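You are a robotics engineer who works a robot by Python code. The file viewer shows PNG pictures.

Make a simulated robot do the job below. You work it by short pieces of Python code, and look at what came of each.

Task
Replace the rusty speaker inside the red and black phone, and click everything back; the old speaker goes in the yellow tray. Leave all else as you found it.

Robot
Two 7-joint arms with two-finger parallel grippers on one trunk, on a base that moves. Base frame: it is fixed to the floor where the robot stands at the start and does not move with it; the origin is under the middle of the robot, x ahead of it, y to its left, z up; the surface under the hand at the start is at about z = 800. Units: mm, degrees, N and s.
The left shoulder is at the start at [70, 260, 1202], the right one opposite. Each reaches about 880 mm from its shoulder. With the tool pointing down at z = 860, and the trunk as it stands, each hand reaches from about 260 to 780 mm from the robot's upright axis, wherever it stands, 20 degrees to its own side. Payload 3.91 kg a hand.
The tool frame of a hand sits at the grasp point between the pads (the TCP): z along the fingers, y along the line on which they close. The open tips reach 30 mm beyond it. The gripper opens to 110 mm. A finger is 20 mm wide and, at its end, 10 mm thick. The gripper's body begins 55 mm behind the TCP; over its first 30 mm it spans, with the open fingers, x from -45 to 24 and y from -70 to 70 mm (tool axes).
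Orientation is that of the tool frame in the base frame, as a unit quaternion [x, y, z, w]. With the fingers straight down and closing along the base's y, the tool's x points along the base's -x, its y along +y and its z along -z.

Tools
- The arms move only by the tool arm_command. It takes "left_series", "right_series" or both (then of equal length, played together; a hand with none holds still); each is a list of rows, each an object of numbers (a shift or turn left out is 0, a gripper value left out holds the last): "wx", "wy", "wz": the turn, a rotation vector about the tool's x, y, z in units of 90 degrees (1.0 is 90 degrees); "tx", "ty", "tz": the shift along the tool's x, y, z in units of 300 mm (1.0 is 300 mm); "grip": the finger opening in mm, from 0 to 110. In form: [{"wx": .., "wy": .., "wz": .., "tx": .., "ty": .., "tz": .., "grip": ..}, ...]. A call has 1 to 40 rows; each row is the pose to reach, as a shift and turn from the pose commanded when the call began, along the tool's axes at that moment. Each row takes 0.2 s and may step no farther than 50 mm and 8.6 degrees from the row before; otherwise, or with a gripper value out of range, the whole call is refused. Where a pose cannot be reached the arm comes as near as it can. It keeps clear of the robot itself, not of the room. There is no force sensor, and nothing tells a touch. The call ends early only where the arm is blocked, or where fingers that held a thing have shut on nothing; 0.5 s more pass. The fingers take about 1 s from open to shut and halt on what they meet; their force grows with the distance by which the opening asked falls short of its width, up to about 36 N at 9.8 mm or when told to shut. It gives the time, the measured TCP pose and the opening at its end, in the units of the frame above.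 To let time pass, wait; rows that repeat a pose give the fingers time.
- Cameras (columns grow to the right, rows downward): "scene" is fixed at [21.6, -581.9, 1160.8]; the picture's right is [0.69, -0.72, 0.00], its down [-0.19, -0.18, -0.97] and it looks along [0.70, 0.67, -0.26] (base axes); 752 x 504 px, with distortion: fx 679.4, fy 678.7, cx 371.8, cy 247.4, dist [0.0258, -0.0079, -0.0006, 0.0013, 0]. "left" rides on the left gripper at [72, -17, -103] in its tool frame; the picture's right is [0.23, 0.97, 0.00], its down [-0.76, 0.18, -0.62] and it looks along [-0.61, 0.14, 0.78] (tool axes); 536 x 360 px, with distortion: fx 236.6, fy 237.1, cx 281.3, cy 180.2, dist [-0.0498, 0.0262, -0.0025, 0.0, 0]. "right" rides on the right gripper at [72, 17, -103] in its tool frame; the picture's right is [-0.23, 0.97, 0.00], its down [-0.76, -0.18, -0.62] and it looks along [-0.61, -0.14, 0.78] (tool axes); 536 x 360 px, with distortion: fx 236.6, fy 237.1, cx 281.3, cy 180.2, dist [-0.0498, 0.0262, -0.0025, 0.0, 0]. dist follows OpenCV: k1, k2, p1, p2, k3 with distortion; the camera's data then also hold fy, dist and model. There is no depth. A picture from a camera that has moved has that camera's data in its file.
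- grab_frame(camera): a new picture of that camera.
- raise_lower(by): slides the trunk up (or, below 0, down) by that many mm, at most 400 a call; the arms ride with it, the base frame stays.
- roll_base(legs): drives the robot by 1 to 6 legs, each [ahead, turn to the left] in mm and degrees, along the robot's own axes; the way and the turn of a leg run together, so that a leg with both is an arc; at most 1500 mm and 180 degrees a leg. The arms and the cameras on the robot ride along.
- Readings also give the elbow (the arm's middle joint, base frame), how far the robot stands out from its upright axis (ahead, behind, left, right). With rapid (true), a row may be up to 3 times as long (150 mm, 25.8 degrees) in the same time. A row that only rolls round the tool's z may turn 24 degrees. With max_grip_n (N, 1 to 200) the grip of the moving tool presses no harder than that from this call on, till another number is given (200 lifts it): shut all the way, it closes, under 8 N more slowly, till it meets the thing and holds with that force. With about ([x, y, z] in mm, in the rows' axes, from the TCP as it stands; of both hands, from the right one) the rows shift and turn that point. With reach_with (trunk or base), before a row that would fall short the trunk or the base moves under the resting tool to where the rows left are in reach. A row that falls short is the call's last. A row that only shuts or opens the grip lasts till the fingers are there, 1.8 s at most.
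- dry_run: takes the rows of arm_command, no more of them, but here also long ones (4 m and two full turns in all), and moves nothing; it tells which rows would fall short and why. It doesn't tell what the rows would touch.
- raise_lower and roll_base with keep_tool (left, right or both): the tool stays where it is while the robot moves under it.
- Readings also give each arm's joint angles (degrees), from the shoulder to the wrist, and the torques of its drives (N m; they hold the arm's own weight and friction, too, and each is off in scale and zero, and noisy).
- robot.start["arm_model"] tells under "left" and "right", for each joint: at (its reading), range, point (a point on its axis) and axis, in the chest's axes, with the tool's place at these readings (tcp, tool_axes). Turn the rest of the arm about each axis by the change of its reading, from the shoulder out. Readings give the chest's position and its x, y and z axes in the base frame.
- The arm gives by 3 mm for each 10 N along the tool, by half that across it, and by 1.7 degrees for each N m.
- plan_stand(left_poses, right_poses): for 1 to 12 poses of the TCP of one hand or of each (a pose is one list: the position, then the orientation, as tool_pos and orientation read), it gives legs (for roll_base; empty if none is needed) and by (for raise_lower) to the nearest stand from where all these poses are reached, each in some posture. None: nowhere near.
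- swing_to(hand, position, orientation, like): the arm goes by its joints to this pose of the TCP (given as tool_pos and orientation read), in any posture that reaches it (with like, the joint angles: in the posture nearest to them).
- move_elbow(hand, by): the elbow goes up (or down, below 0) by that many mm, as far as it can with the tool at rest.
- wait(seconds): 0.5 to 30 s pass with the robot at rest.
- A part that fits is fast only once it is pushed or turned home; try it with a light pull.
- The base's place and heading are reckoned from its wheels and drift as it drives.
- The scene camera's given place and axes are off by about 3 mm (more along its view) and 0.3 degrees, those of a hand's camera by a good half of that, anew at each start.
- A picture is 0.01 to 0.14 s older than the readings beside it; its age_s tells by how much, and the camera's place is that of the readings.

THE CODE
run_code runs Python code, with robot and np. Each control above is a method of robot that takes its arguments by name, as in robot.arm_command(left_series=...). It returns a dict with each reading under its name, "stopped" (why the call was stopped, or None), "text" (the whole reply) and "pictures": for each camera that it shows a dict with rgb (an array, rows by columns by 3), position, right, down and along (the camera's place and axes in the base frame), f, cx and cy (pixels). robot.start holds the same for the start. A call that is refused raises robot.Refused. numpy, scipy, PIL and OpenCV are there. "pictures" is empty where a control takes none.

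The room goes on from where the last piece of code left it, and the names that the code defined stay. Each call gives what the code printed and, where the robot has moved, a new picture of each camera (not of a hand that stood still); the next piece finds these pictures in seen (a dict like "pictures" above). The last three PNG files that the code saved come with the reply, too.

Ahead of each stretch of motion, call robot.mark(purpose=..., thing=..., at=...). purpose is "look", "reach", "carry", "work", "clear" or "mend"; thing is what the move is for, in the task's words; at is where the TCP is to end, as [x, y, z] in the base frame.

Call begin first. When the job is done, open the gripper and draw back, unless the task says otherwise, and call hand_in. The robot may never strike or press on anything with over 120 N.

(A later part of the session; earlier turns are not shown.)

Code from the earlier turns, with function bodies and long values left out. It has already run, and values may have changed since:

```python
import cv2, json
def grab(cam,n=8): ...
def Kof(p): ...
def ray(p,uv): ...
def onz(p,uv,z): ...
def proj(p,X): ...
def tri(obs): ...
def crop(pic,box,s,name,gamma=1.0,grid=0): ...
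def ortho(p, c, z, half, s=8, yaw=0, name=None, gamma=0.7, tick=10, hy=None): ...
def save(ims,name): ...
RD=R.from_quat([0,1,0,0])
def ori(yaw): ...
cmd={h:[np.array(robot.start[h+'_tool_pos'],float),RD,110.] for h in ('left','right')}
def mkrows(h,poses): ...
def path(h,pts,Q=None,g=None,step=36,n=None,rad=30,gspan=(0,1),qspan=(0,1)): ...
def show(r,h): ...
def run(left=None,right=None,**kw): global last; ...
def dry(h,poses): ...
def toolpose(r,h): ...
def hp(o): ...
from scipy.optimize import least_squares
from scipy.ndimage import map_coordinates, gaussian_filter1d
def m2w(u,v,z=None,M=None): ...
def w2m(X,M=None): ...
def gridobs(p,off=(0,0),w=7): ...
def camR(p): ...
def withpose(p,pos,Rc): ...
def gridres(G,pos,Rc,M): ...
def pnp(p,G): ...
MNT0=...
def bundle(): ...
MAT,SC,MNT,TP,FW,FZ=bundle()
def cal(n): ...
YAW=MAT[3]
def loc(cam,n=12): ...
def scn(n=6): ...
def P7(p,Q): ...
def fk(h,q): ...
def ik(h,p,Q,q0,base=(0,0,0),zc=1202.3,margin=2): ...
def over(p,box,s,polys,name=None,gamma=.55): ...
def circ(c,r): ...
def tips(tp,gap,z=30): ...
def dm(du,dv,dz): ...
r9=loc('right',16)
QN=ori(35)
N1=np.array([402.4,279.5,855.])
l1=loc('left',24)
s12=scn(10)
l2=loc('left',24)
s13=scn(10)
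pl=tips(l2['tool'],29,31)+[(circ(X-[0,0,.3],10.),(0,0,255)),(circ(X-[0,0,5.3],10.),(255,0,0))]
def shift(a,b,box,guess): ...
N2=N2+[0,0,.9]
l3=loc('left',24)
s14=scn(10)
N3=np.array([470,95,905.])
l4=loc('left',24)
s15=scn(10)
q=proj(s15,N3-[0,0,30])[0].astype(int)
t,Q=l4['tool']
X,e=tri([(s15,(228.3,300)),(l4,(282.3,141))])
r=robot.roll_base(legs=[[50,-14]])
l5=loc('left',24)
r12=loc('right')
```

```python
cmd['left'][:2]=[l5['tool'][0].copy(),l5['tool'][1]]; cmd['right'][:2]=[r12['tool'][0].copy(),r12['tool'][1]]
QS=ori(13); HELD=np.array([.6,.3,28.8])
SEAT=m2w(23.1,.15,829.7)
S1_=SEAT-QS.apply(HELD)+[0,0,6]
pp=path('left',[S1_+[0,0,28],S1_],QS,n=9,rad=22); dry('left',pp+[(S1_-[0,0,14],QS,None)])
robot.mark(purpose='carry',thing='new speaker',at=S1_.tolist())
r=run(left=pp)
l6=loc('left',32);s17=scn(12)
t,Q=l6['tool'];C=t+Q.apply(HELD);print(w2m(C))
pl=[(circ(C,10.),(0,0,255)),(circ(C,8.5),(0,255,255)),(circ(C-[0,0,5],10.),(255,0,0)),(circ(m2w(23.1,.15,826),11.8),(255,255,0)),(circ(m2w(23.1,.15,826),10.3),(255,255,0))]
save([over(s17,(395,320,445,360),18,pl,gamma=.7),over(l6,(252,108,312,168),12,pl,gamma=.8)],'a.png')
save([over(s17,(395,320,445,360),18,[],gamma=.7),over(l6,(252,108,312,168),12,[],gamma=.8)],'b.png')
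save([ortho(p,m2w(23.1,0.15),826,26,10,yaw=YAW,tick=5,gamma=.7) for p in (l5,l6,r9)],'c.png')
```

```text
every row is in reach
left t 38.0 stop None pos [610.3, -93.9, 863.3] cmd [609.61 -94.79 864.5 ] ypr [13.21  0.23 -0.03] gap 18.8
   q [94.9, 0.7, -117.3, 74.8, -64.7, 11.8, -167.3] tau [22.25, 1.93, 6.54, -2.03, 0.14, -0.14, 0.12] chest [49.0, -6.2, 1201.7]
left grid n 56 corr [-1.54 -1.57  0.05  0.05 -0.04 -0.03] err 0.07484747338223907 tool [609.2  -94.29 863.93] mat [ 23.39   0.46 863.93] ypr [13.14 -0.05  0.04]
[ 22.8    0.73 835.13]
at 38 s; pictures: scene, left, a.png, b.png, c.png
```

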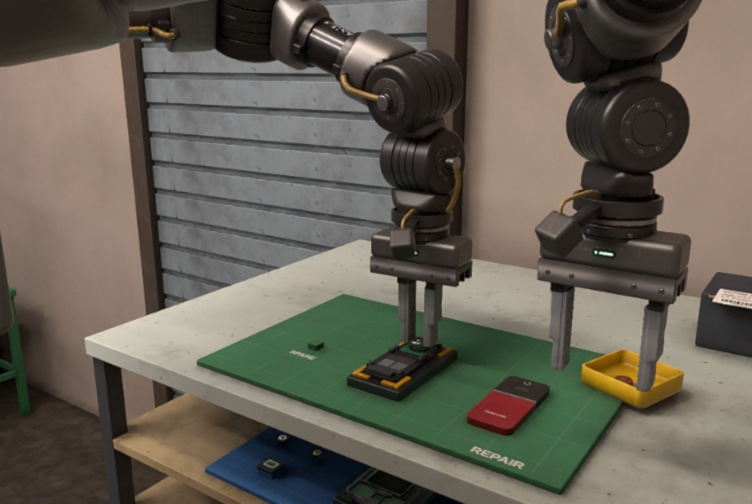

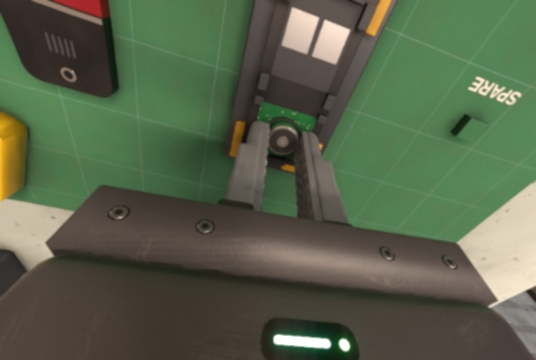

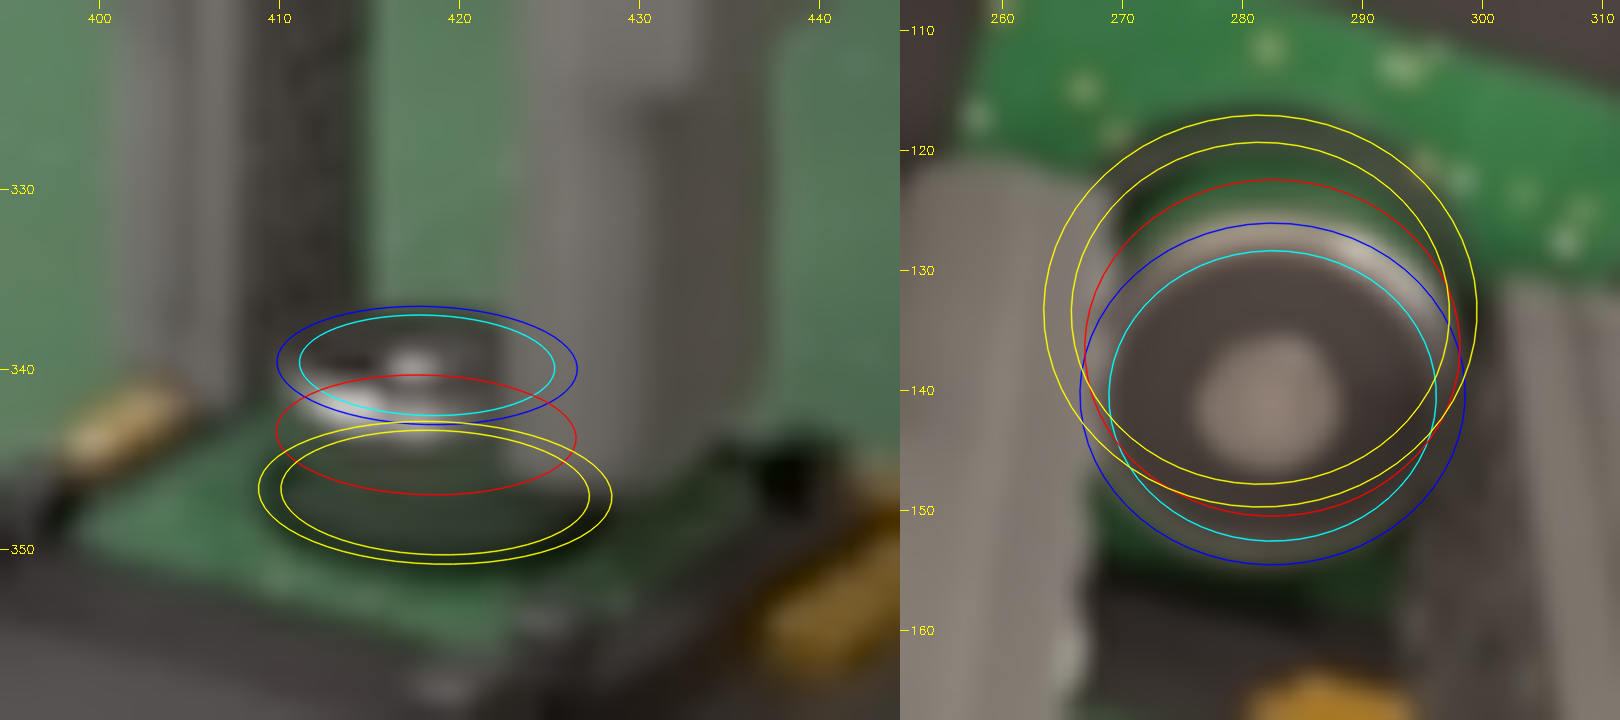

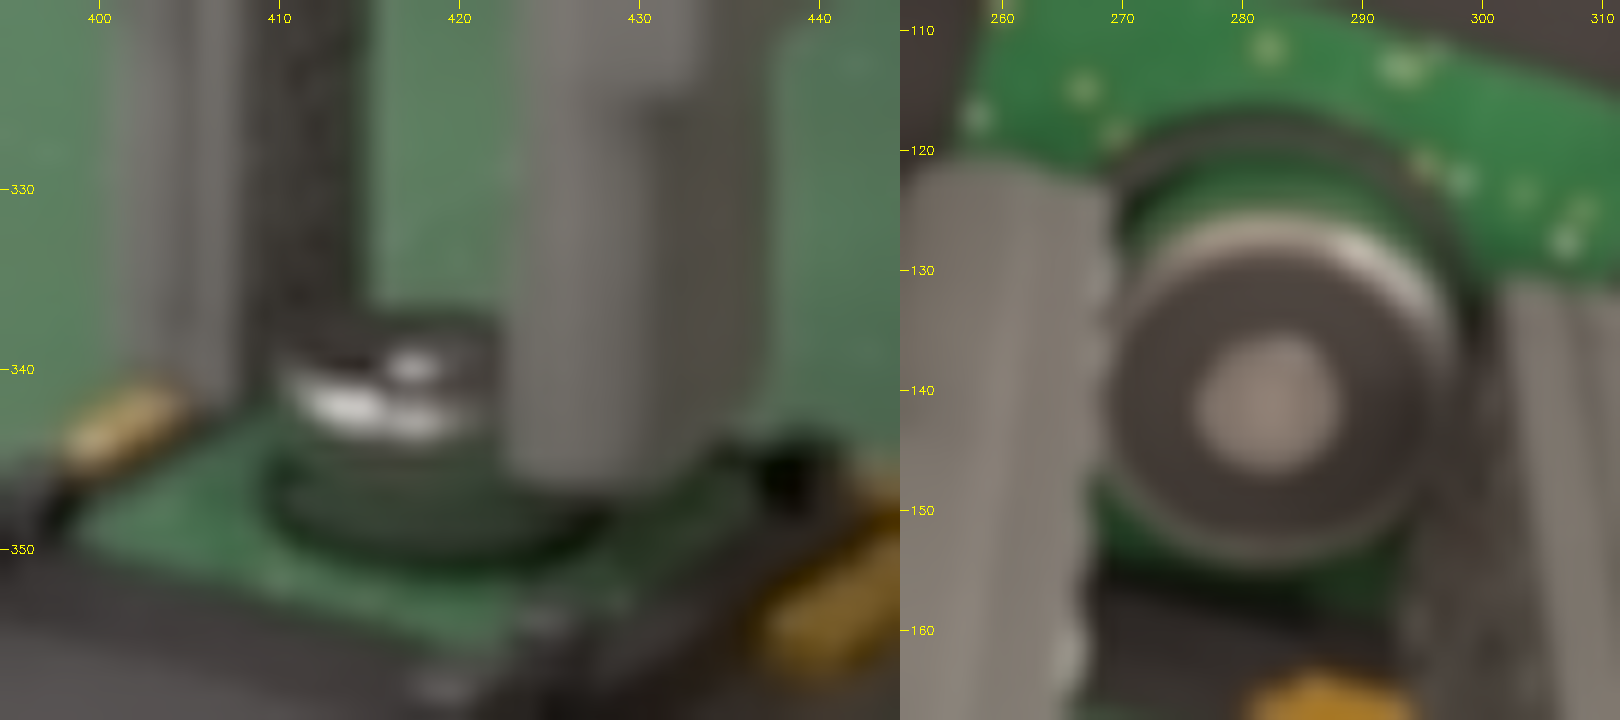

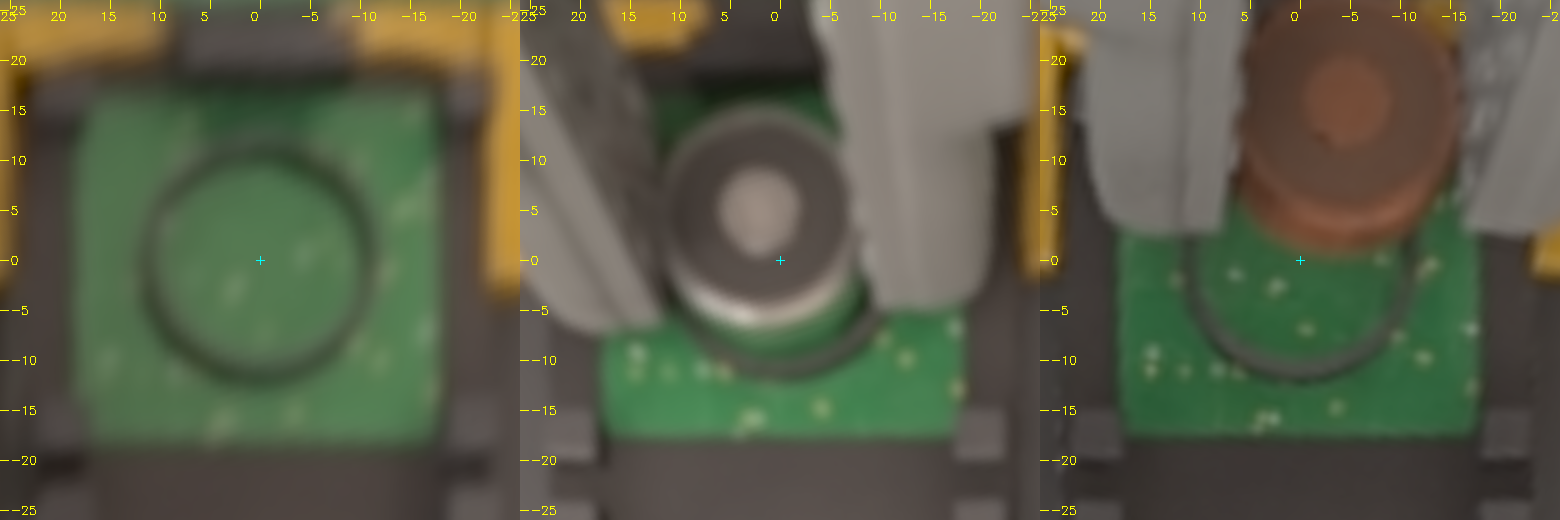

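```python
HELD=np.array([.45,.12,28.8])
S2=S1_+dm(.15,-.45,-2.5); S3=S1_+dm(.15,-.45,-5.2)
robot.mark(purpose='carry',thing='new speaker',at=S3.tolist())
r=run(left=[(S1_+dm(.15,-.45,-1.2),QS,None),(S2,QS,None),(S2-[0,0,1],QS,None),(S2-[0,0,1.9],QS,None),(S3,QS,None)])
def seatview():
    l=loc('left',32);s=scn(12)
    t,Q=l['tool'];C=t+Q.apply(HELD);print('held',w2m(C))
    pl=[(circ(SEAT,10.),(0,0,255)),(circ(SEAT,8.5),(0,255,255)),(circ(m2w(23.1,.15,826),11.8),(255,255,0))]
    save([over(s,(395,320,445,360),18,pl,gamma=.7),over(l,(252,108,312,168),12,pl,gamma=.8)],'a.png')
    save([over(s,(395,320,445,360),18,[],gamma=.7),over(l,(252,108,312,168),12,[],gamma=.8)],'b.png')
    return l,s
l7,s18=seatview()
```

```text
left t 39.2 stop None pos [610.3, -95.0, 860.3] cmd [609.83 -95.21 859.3 ] ypr [13.21  0.21 -0.14] gap 18.8
   q [94.5, 0.3, -117.6, 74.0, -64.4, 11.9, -167.6] tau [19.11, 0.67, 5.9, -1.82, 0.39, -0.17, 0.05] chest [50.2, -5.8, 1202.2]
left grid n 55 corr [-0.89 -0.44 -0.14  0.04 -0.12 -0.16] err 0.08027622859654393 tool [609.74 -95.41 860.69] mat [ 23.75  -0.73 860.69] ypr [13.13 -0.05 -0.04]
held [ 23.31  -0.67 831.89]
at 39 s; pictures: scene, left, a.png, b.png
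```

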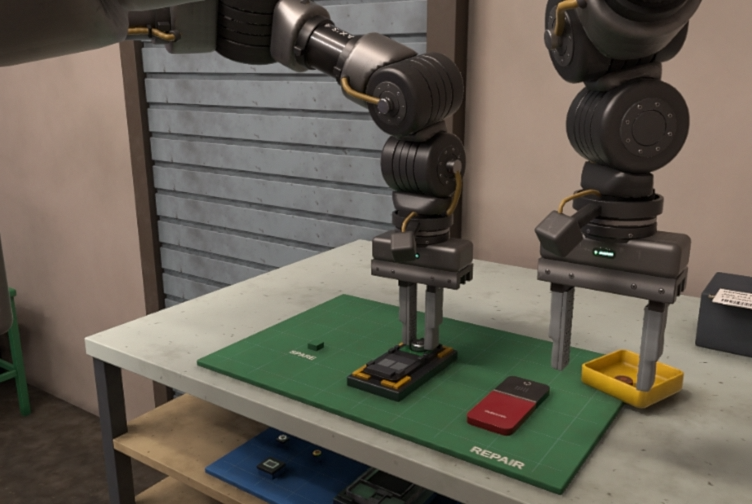

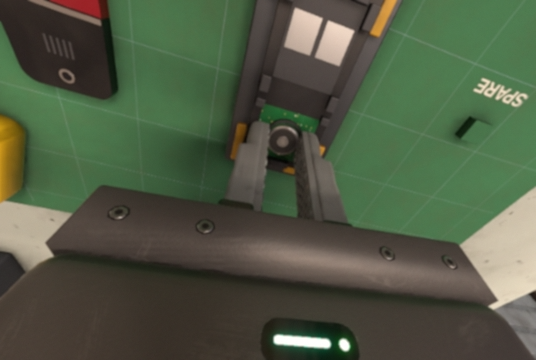

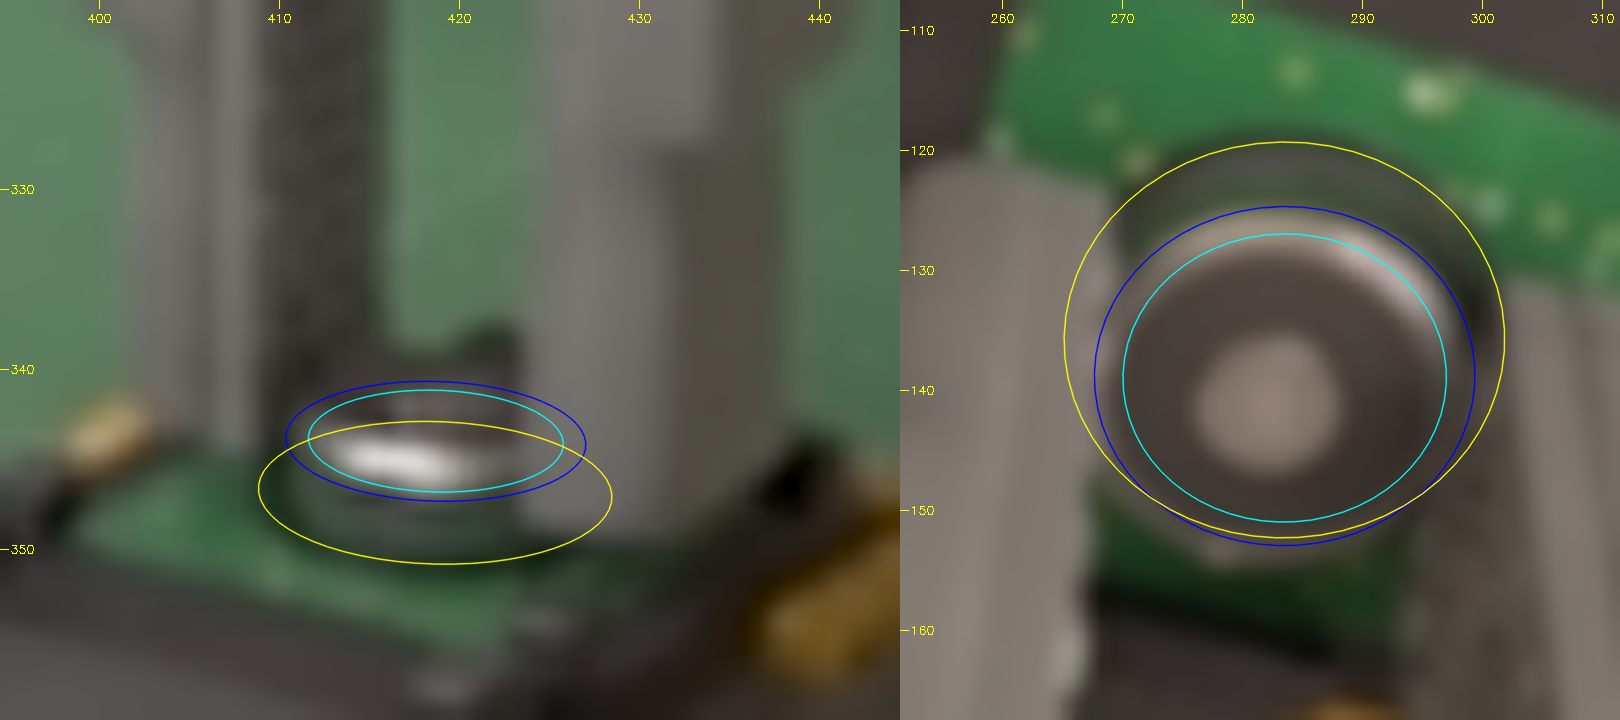

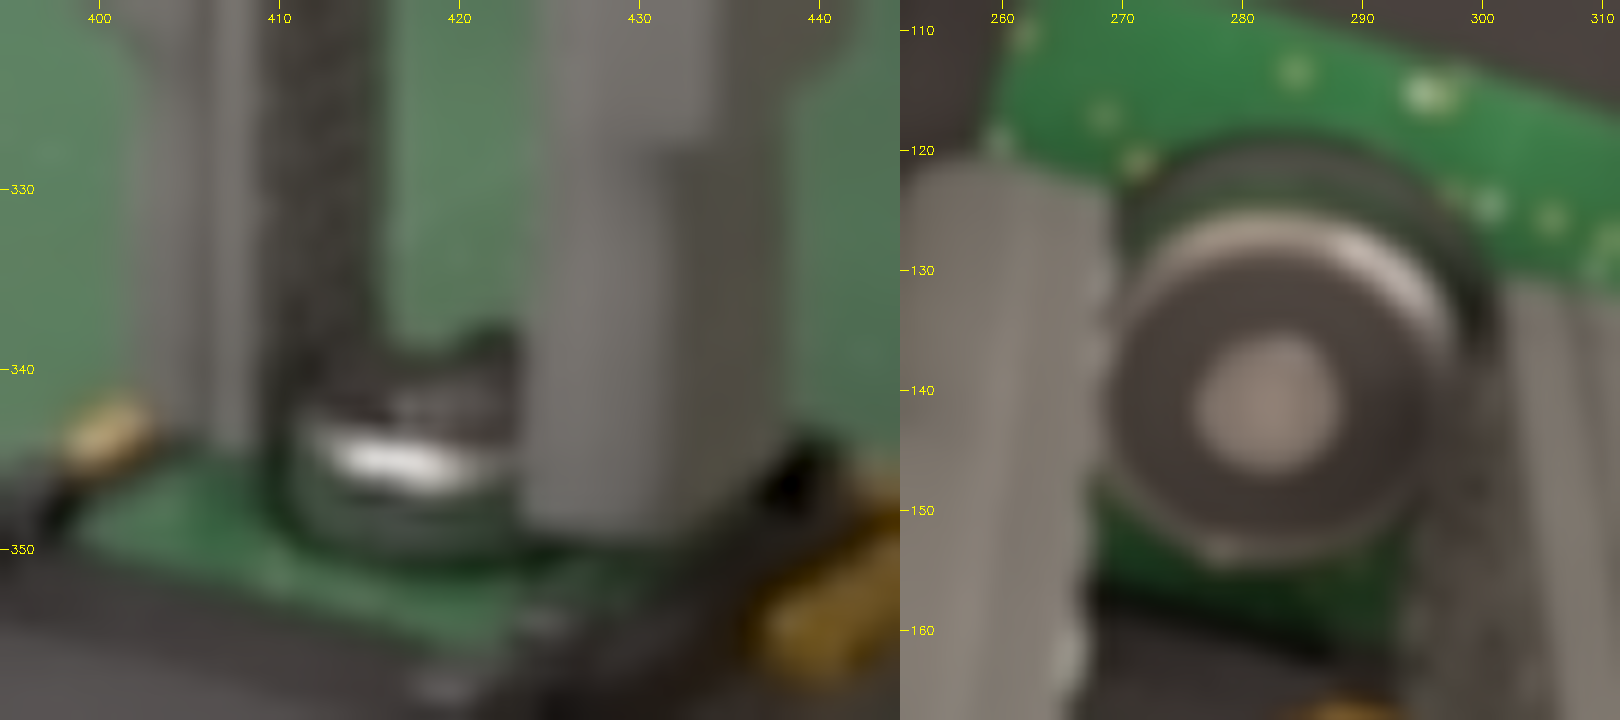

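```python
S4=S3+dm(-.3,.8,0)
robot.mark(purpose='work',thing='new speaker',at=S4.tolist())
r=run(left=[(S3+dm(-.1,.3,1.2),QS,None),(S4+[0,0,1.2],QS,None),(S4+[0,0,.6],QS,None),(S4,QS,None)])
l8,s19=seatview()
```

```text
left t 40.1 stop None pos [610.4, -94.6, 860.3] cmd [609.41 -94.47 859.3 ] ypr [13.21  0.09 -0.24] gap 18.8
   q [94.6, 0.6, -117.5, 74.3, -64.3, 11.7, -167.5] tau [20.09, 1.94, 5.64, -1.49, -0.29, -0.04, 0.09] chest [50.4, -6.0, 1202.1]
left grid n 53 corr [-1.87 -1.36  0.15 -0.03 -0.13 -0.17] err 0.06822614052882094 tool [609.84 -94.99 860.64] mat [ 23.91  -0.34 860.64] ypr [13.11 -0.08 -0.18]
held [ 23.48  -0.35 831.84]
at 40 s; pictures: scene, a.png, b.png
```

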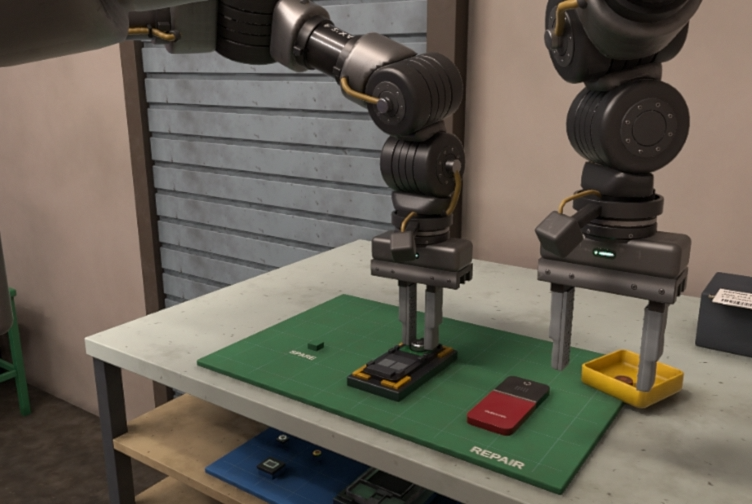

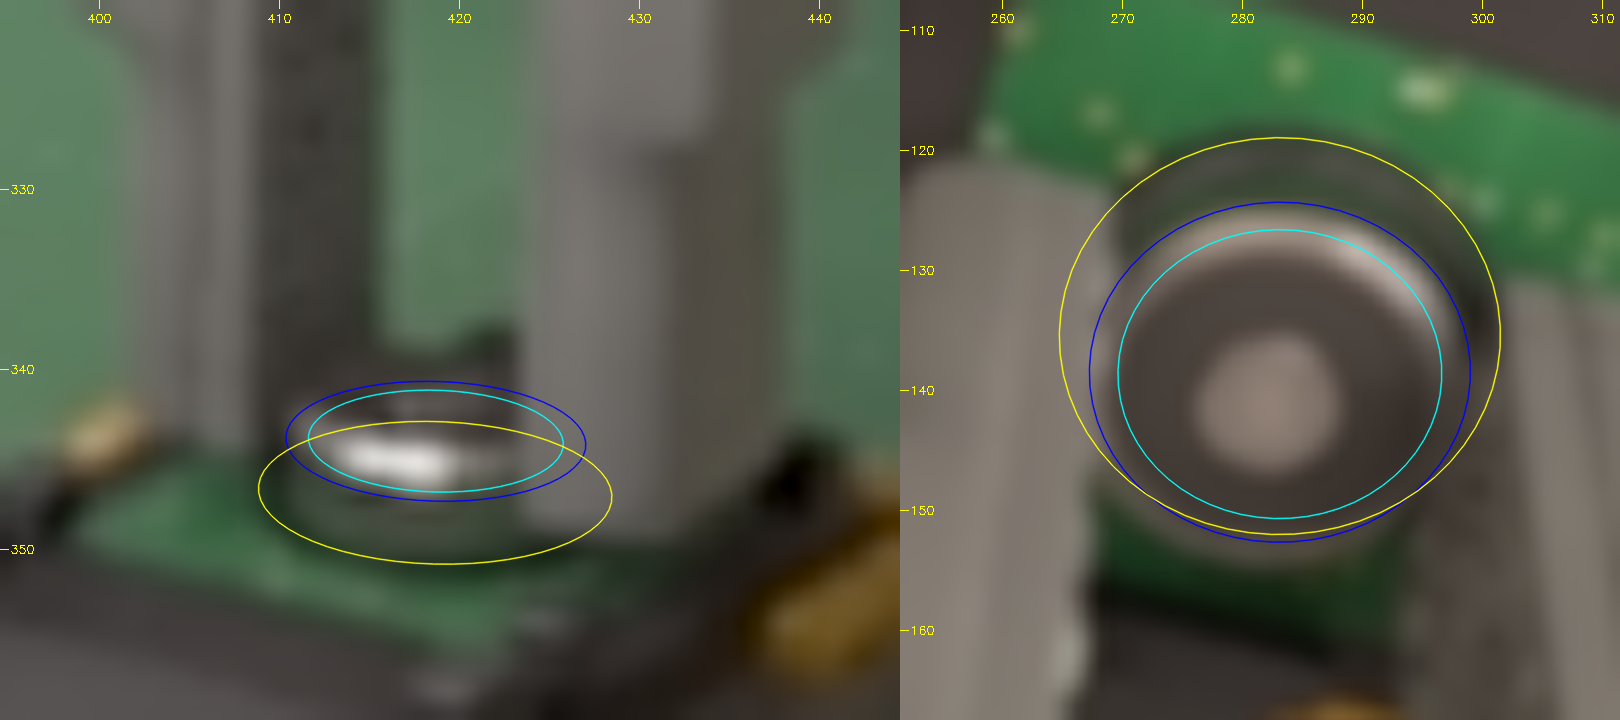

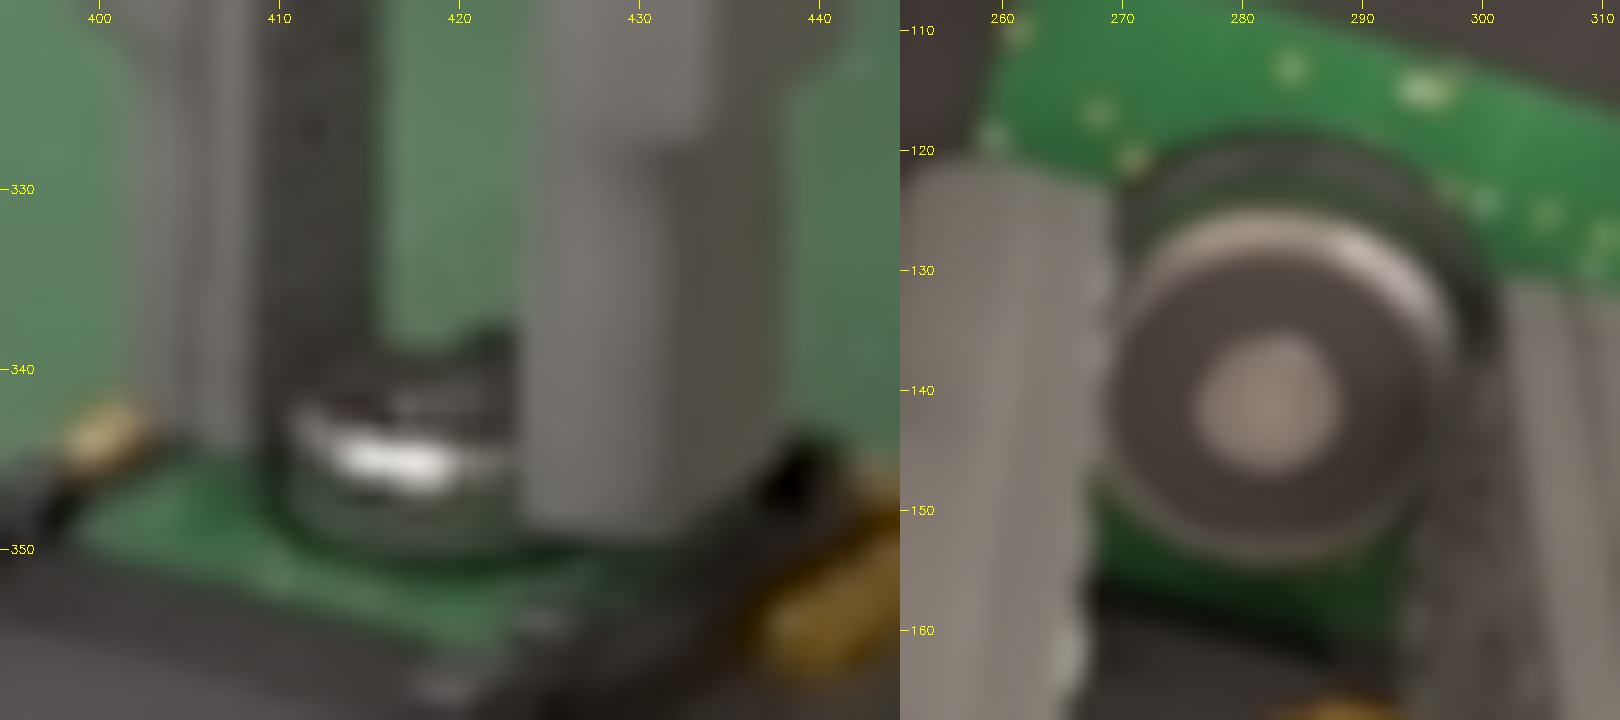

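```python
S5=S4+dm(-.6,.45,-1.0)
robot.mark(purpose='work',thing='new speaker',at=S5.tolist())
r=run(left=[(S4+dm(-.3,.2,1.8),QS,None),(S5+[0,0,2.8],QS,None),(S5+[0,0,1.9],QS,None),(S5+[0,0,1],QS,None),(S5,QS,None)])
l9,s20=seatview()
```

```text
left t 41.4 stop None pos [609.2, -93.8, 859.3] cmd [608.75 -94.12 858.3 ] ypr [13.21  0.23 -0.03] gap 18.8
   q [94.4, 0.5, -117.6, 74.2, -64.3, 11.6, -167.5] tau [20.49, 0.82, 5.77, -2.24, 0.13, -0.08, 0.07] chest [50.6, -6.0, 1202.1]
left grid n 55 corr [-1.32 -1.39  0.07  0.03 -0.09 -0.16] err 0.067421385496254 tool [609.51 -94.09 858.71] mat [ 23.72   0.61 858.71] ypr [13.16 -0.05 -0.02]
held [ 23.29   0.68 829.91]
at 41 s; pictures: scene, a.png, b.png
```

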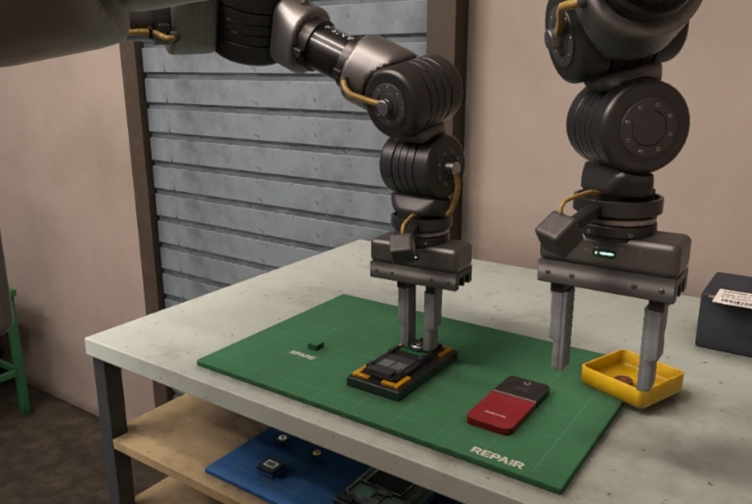

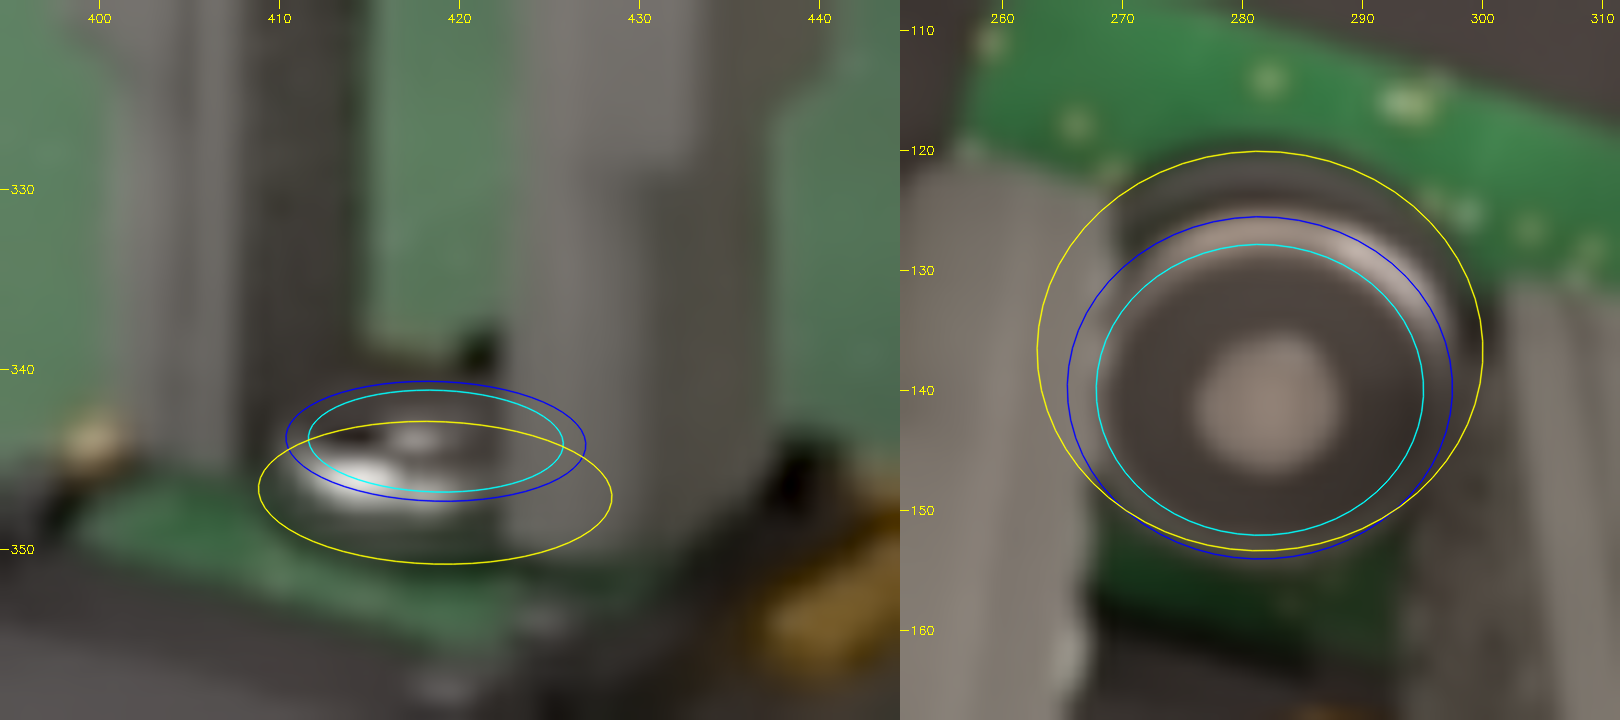

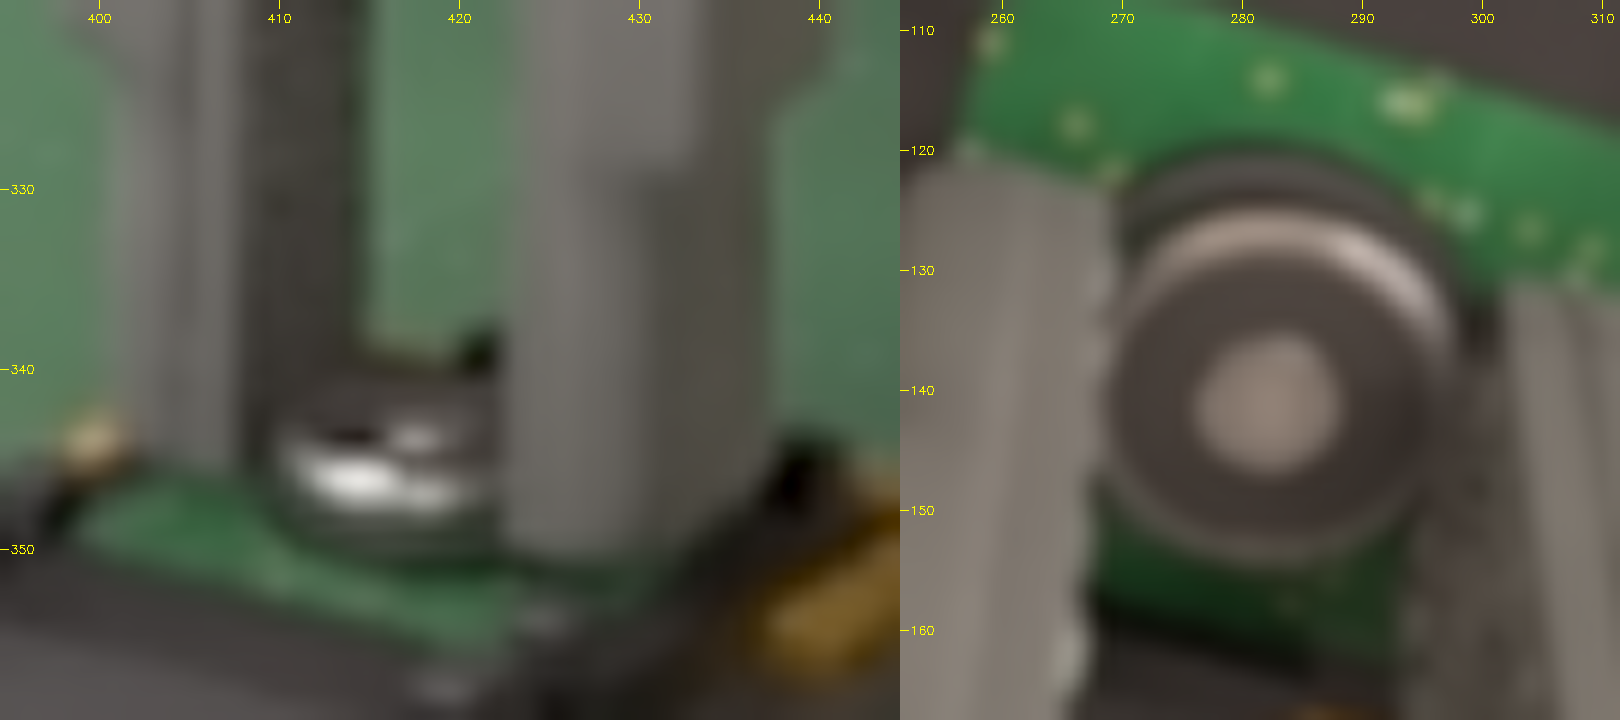

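```python
S6=S5+dm(0,-.3,-3.8)
robot.mark(purpose='work',thing='new speaker',at=S6.tolist())
r=run(left=path('left',[S6],n=4))
l10,s21=seatview()
print(shift(l9,l10,(272,131,293,151),(0,0)))
```

```text
left t 42.3 stop None pos [609.1, -93.9, 859.2] cmd [608.79 -94.42 854.5 ] ypr [13.21  0.11 -0.01] gap 18.8
   q [94.3, 0.4, -117.7, 74.0, -64.3, 11.7, -167.7] tau [17.34, 0.56, 4.93, -1.97, 0.49, -0.24, 0.06] chest [49.8, -5.7, 1202.2]
left grid n 56 corr [-1.34 -1.46  0.08  0.04 -0.1  -0.16] err 0.06533194242264152 tool [609.52 -94.14 858.62] mat [ 23.73   0.55 858.62] ypr [13.16 -0.13 -0.01]
held [ 23.34   0.63 829.82]
[0.   0.02]
at 42 s; pictures: scene, a.png, b.png
```

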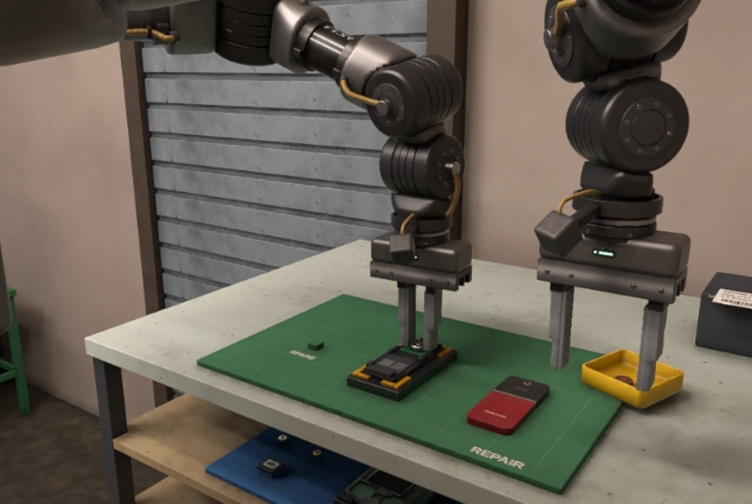

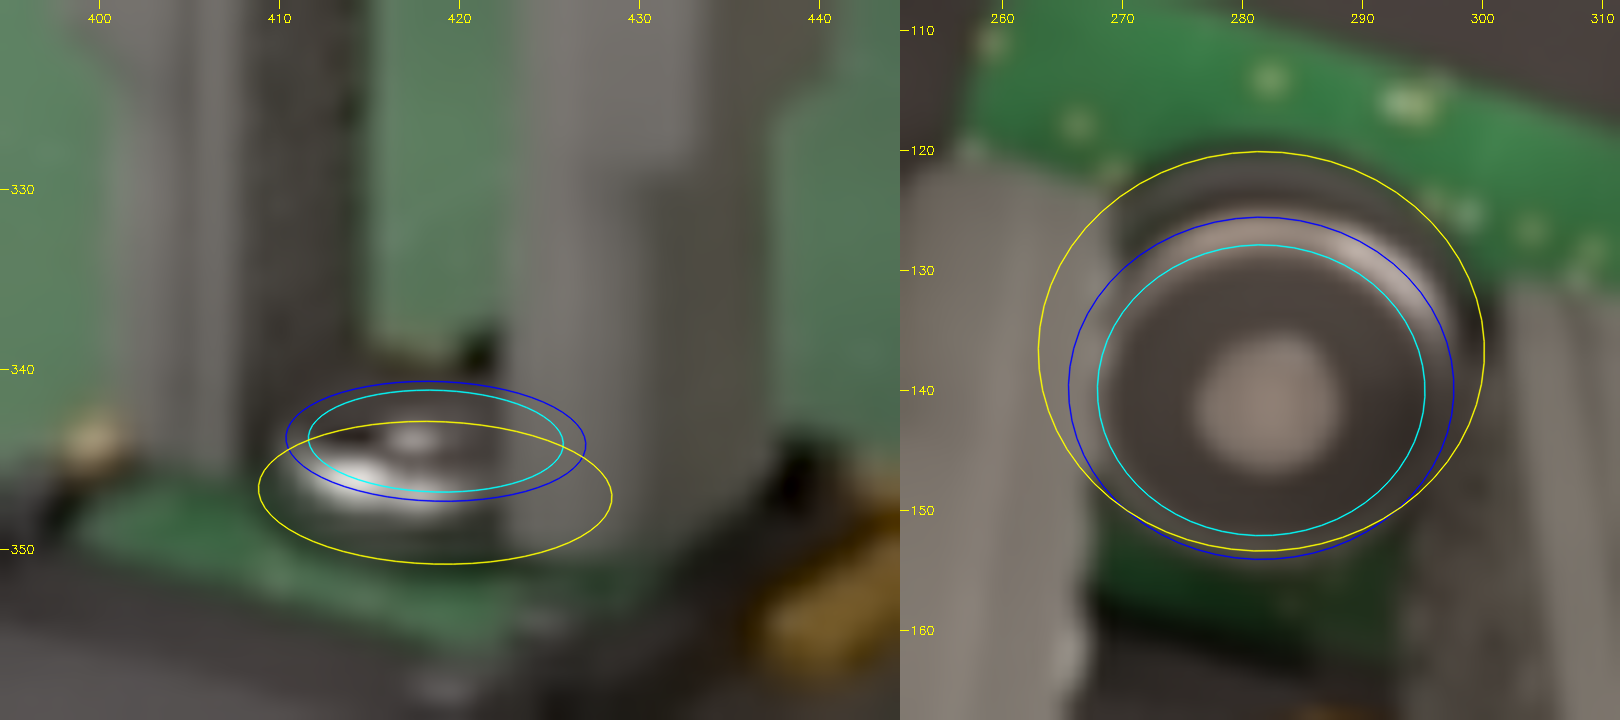

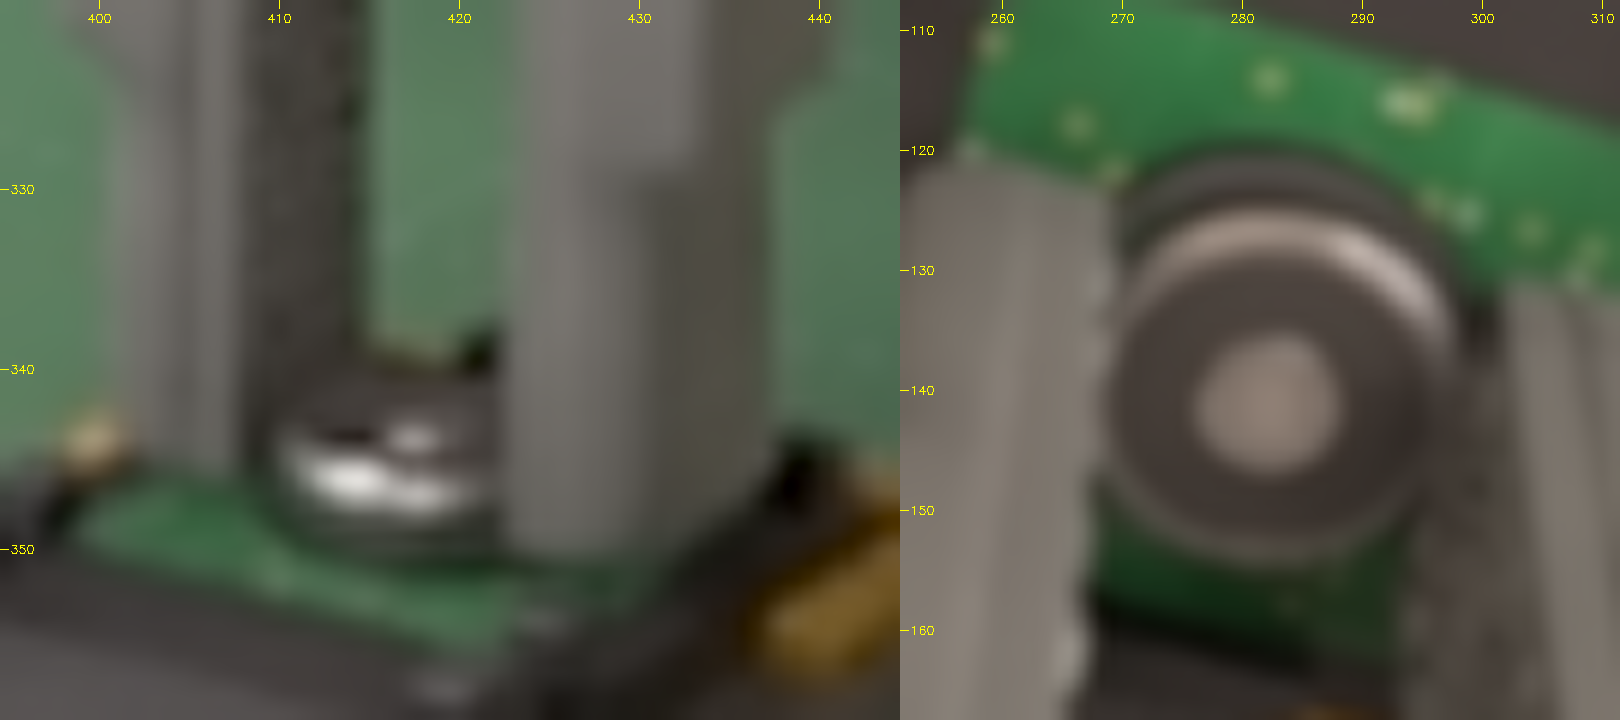

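```python
S7=np.array([S6[0],S6[1],860.7])
robot.mark(purpose='work',thing='new speaker',at=S7.tolist())
r=run(left=path('left',[S7],n=4))
l11,s22=seatview()
print(shift(l9,l11,(272,131,293,151),(0,0)))
```

```text
left t 43.4 stop None pos [609.7, -93.4, 859.7] cmd [608.79 -94.42 860.7 ] ypr [13.21  0.23 -0.03] gap 18.8
   q [94.5, 0.5, -117.6, 74.2, -64.4, 11.7, -167.5] tau [22.2, 1.45, 6.45, -1.7, -0.07, 0.01, 0.08] chest [50.7, -5.9, 1202.0]
left grid n 42 corr [-1.36 -2.7  -0.66  0.06 -0.18 -0.14] err 0.07320286517557058 tool [609.48 -94.41 858.91] mat [ 23.65   0.29 858.91] ypr [13.15 -0.11  0.09]
held [ 23.25   0.41 830.11]
[0.02 0.02]
at 43 s; pictures: scene, a.png, b.png
```

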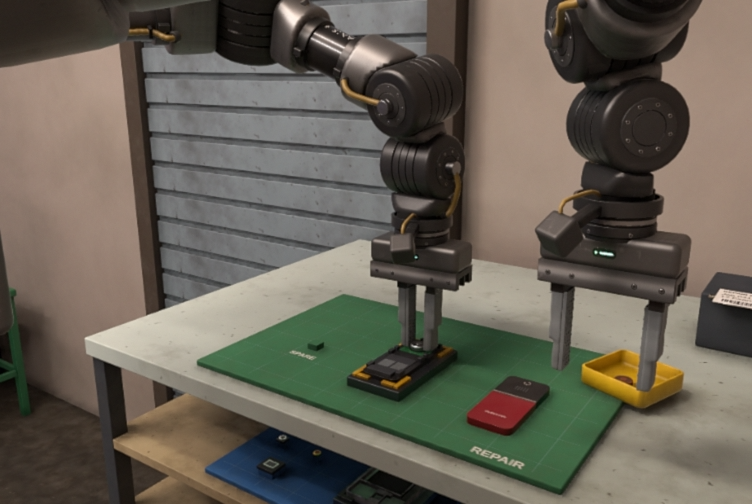

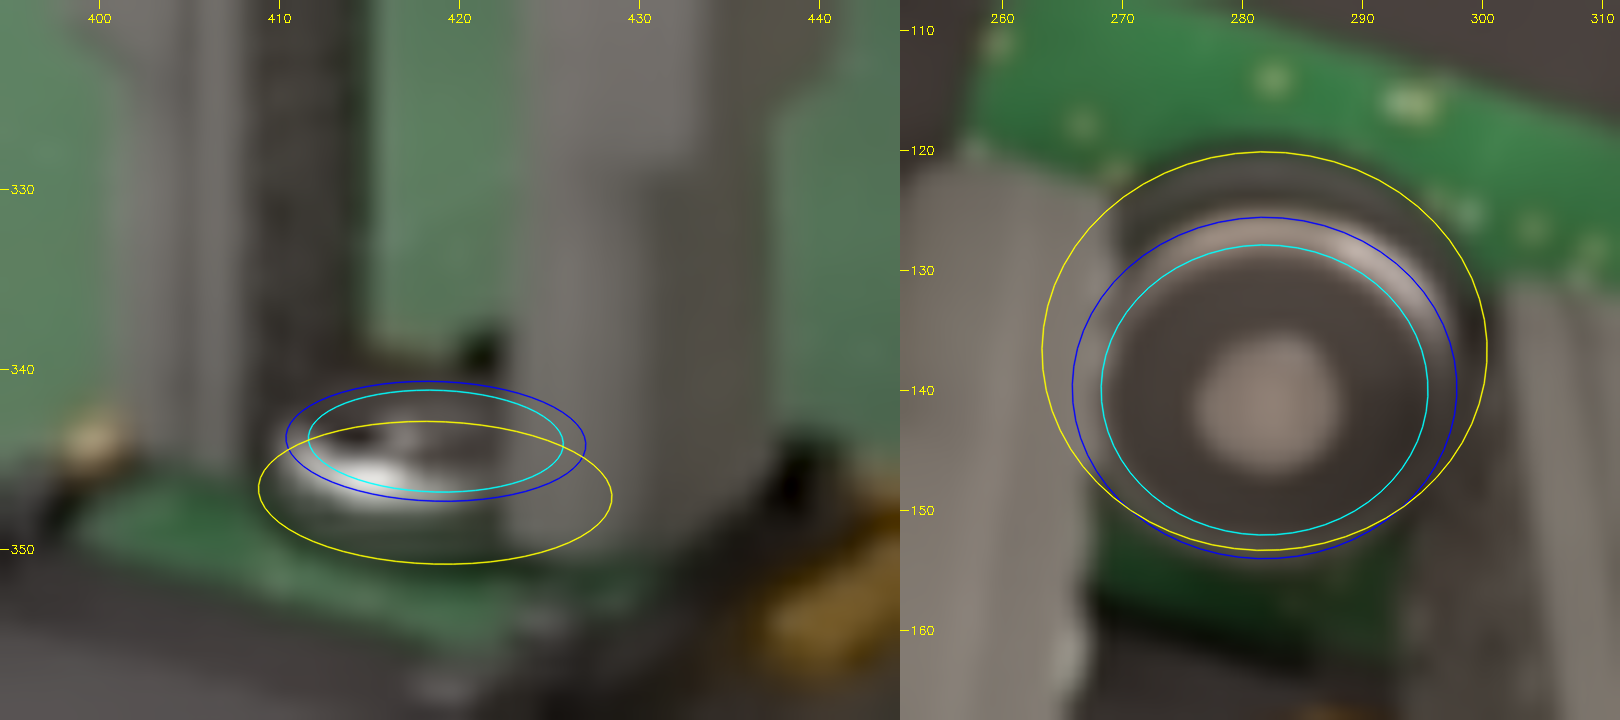

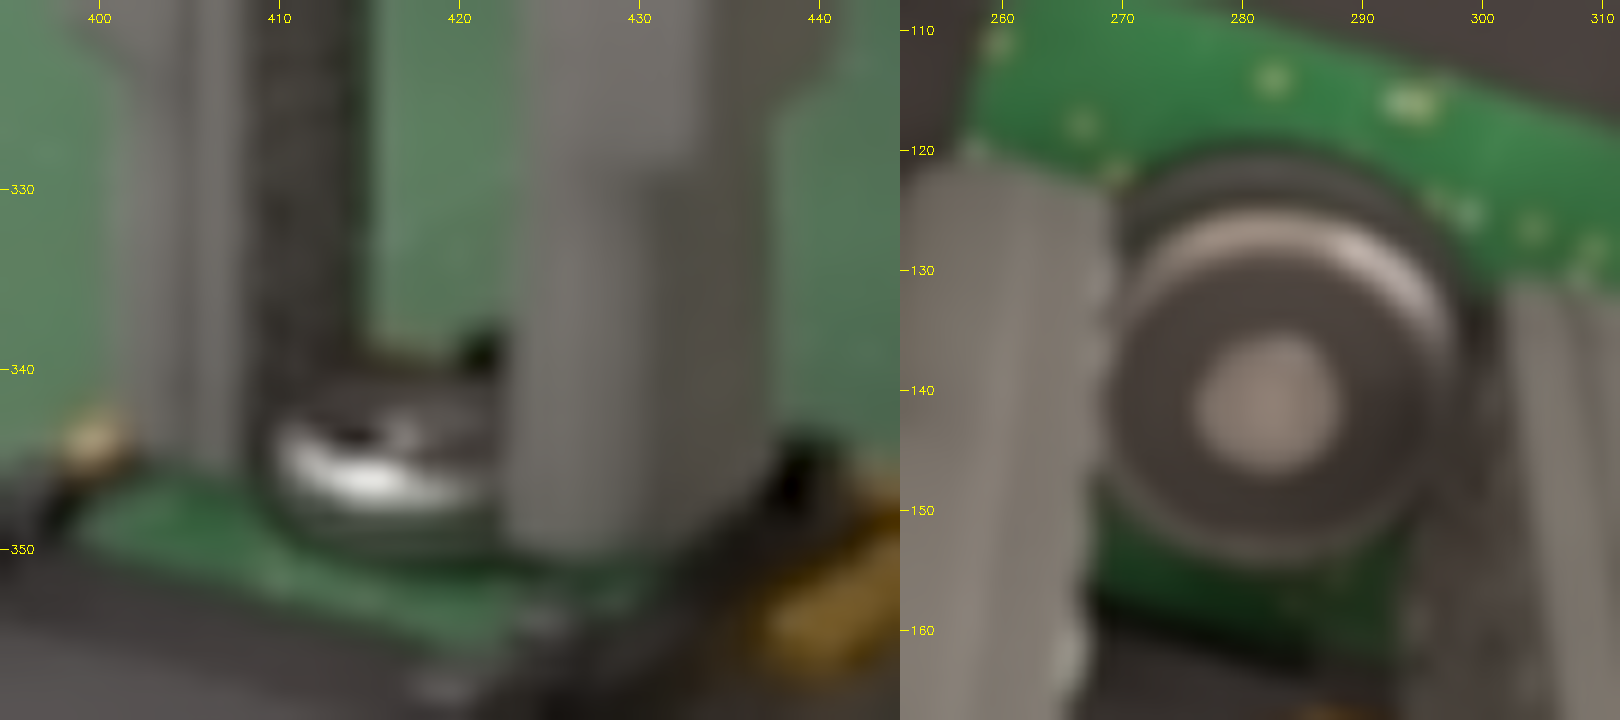

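```python
S7=S7+[0,0,1.1]
robot.mark(purpose='work',thing='new speaker',at=S7.tolist())
r=run(left=path('left',[S7],n=2))
def loc(cam,n=12):
    p=grab(cam,n); Q=camR(p)*MNT0[cam][1].inv(); t=p['position']-Q.apply(MNT0[cam][0]); m=MNT[cam]
    p=withpose(p,t+Q.apply(m[0]),Q*m[1]); G=gridobs(p)
    if len(G)>=10 and len(set(G[G[:,0]==0,1]))>1 and len(set(G[G[:,0]==1,1]))>1:
        q,x,e=pnp(p,G); G=gridobs(q); q,x,e=pnp(p,G)
    else: q,x,e=p,None,None
    Q=camR(q)*m[1].inv(); t=q['position']-Q.apply(m[0]); q['tool']=(t,Q)
    print(cam,'grid n',len(G),'corr',x,'err',e,'tool',t,'mat',w2m(t),'ypr',(Q*RD.inv()).as_euler('zyx',degrees=True))
    return q
l12,s23=seatview()
print(shift(l9,l12,(272,131,293,151),(0,0)))
for s in (s21,s22,s23): print(shift(s20,s,(368,232,472,285),(0,0)))
```

```text
left t 43.9 stop None pos [608.8, -93.9, 859.4] cmd [608.79 -94.42 861.8 ] ypr [13.21  0.11 -0.01] gap 18.8
   q [94.6, 0.5, -117.6, 74.3, -64.4, 11.8, -167.5] tau [22.28, 1.26, 6.74, -1.92, -0.05, 0.03, 0.1] chest [50.7, -6.0, 1202.1]
left grid n 57 corr [-0.99 -0.31 -1.2   0.   -0.13 -0.16] err 0.06862380085932028 tool [609.76 -94.39 859.86] mat [ 23.93   0.26 859.86] ypr [13.14 -0.06 -0.01]
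held [ 23.5    0.34 831.06]
[0.01 0.  ]
[-0.02  0.12]
[ 0.15 -0.07]
[ 0.29 -0.88]
at 44 s; pictures: scene, a.png, b.png
```

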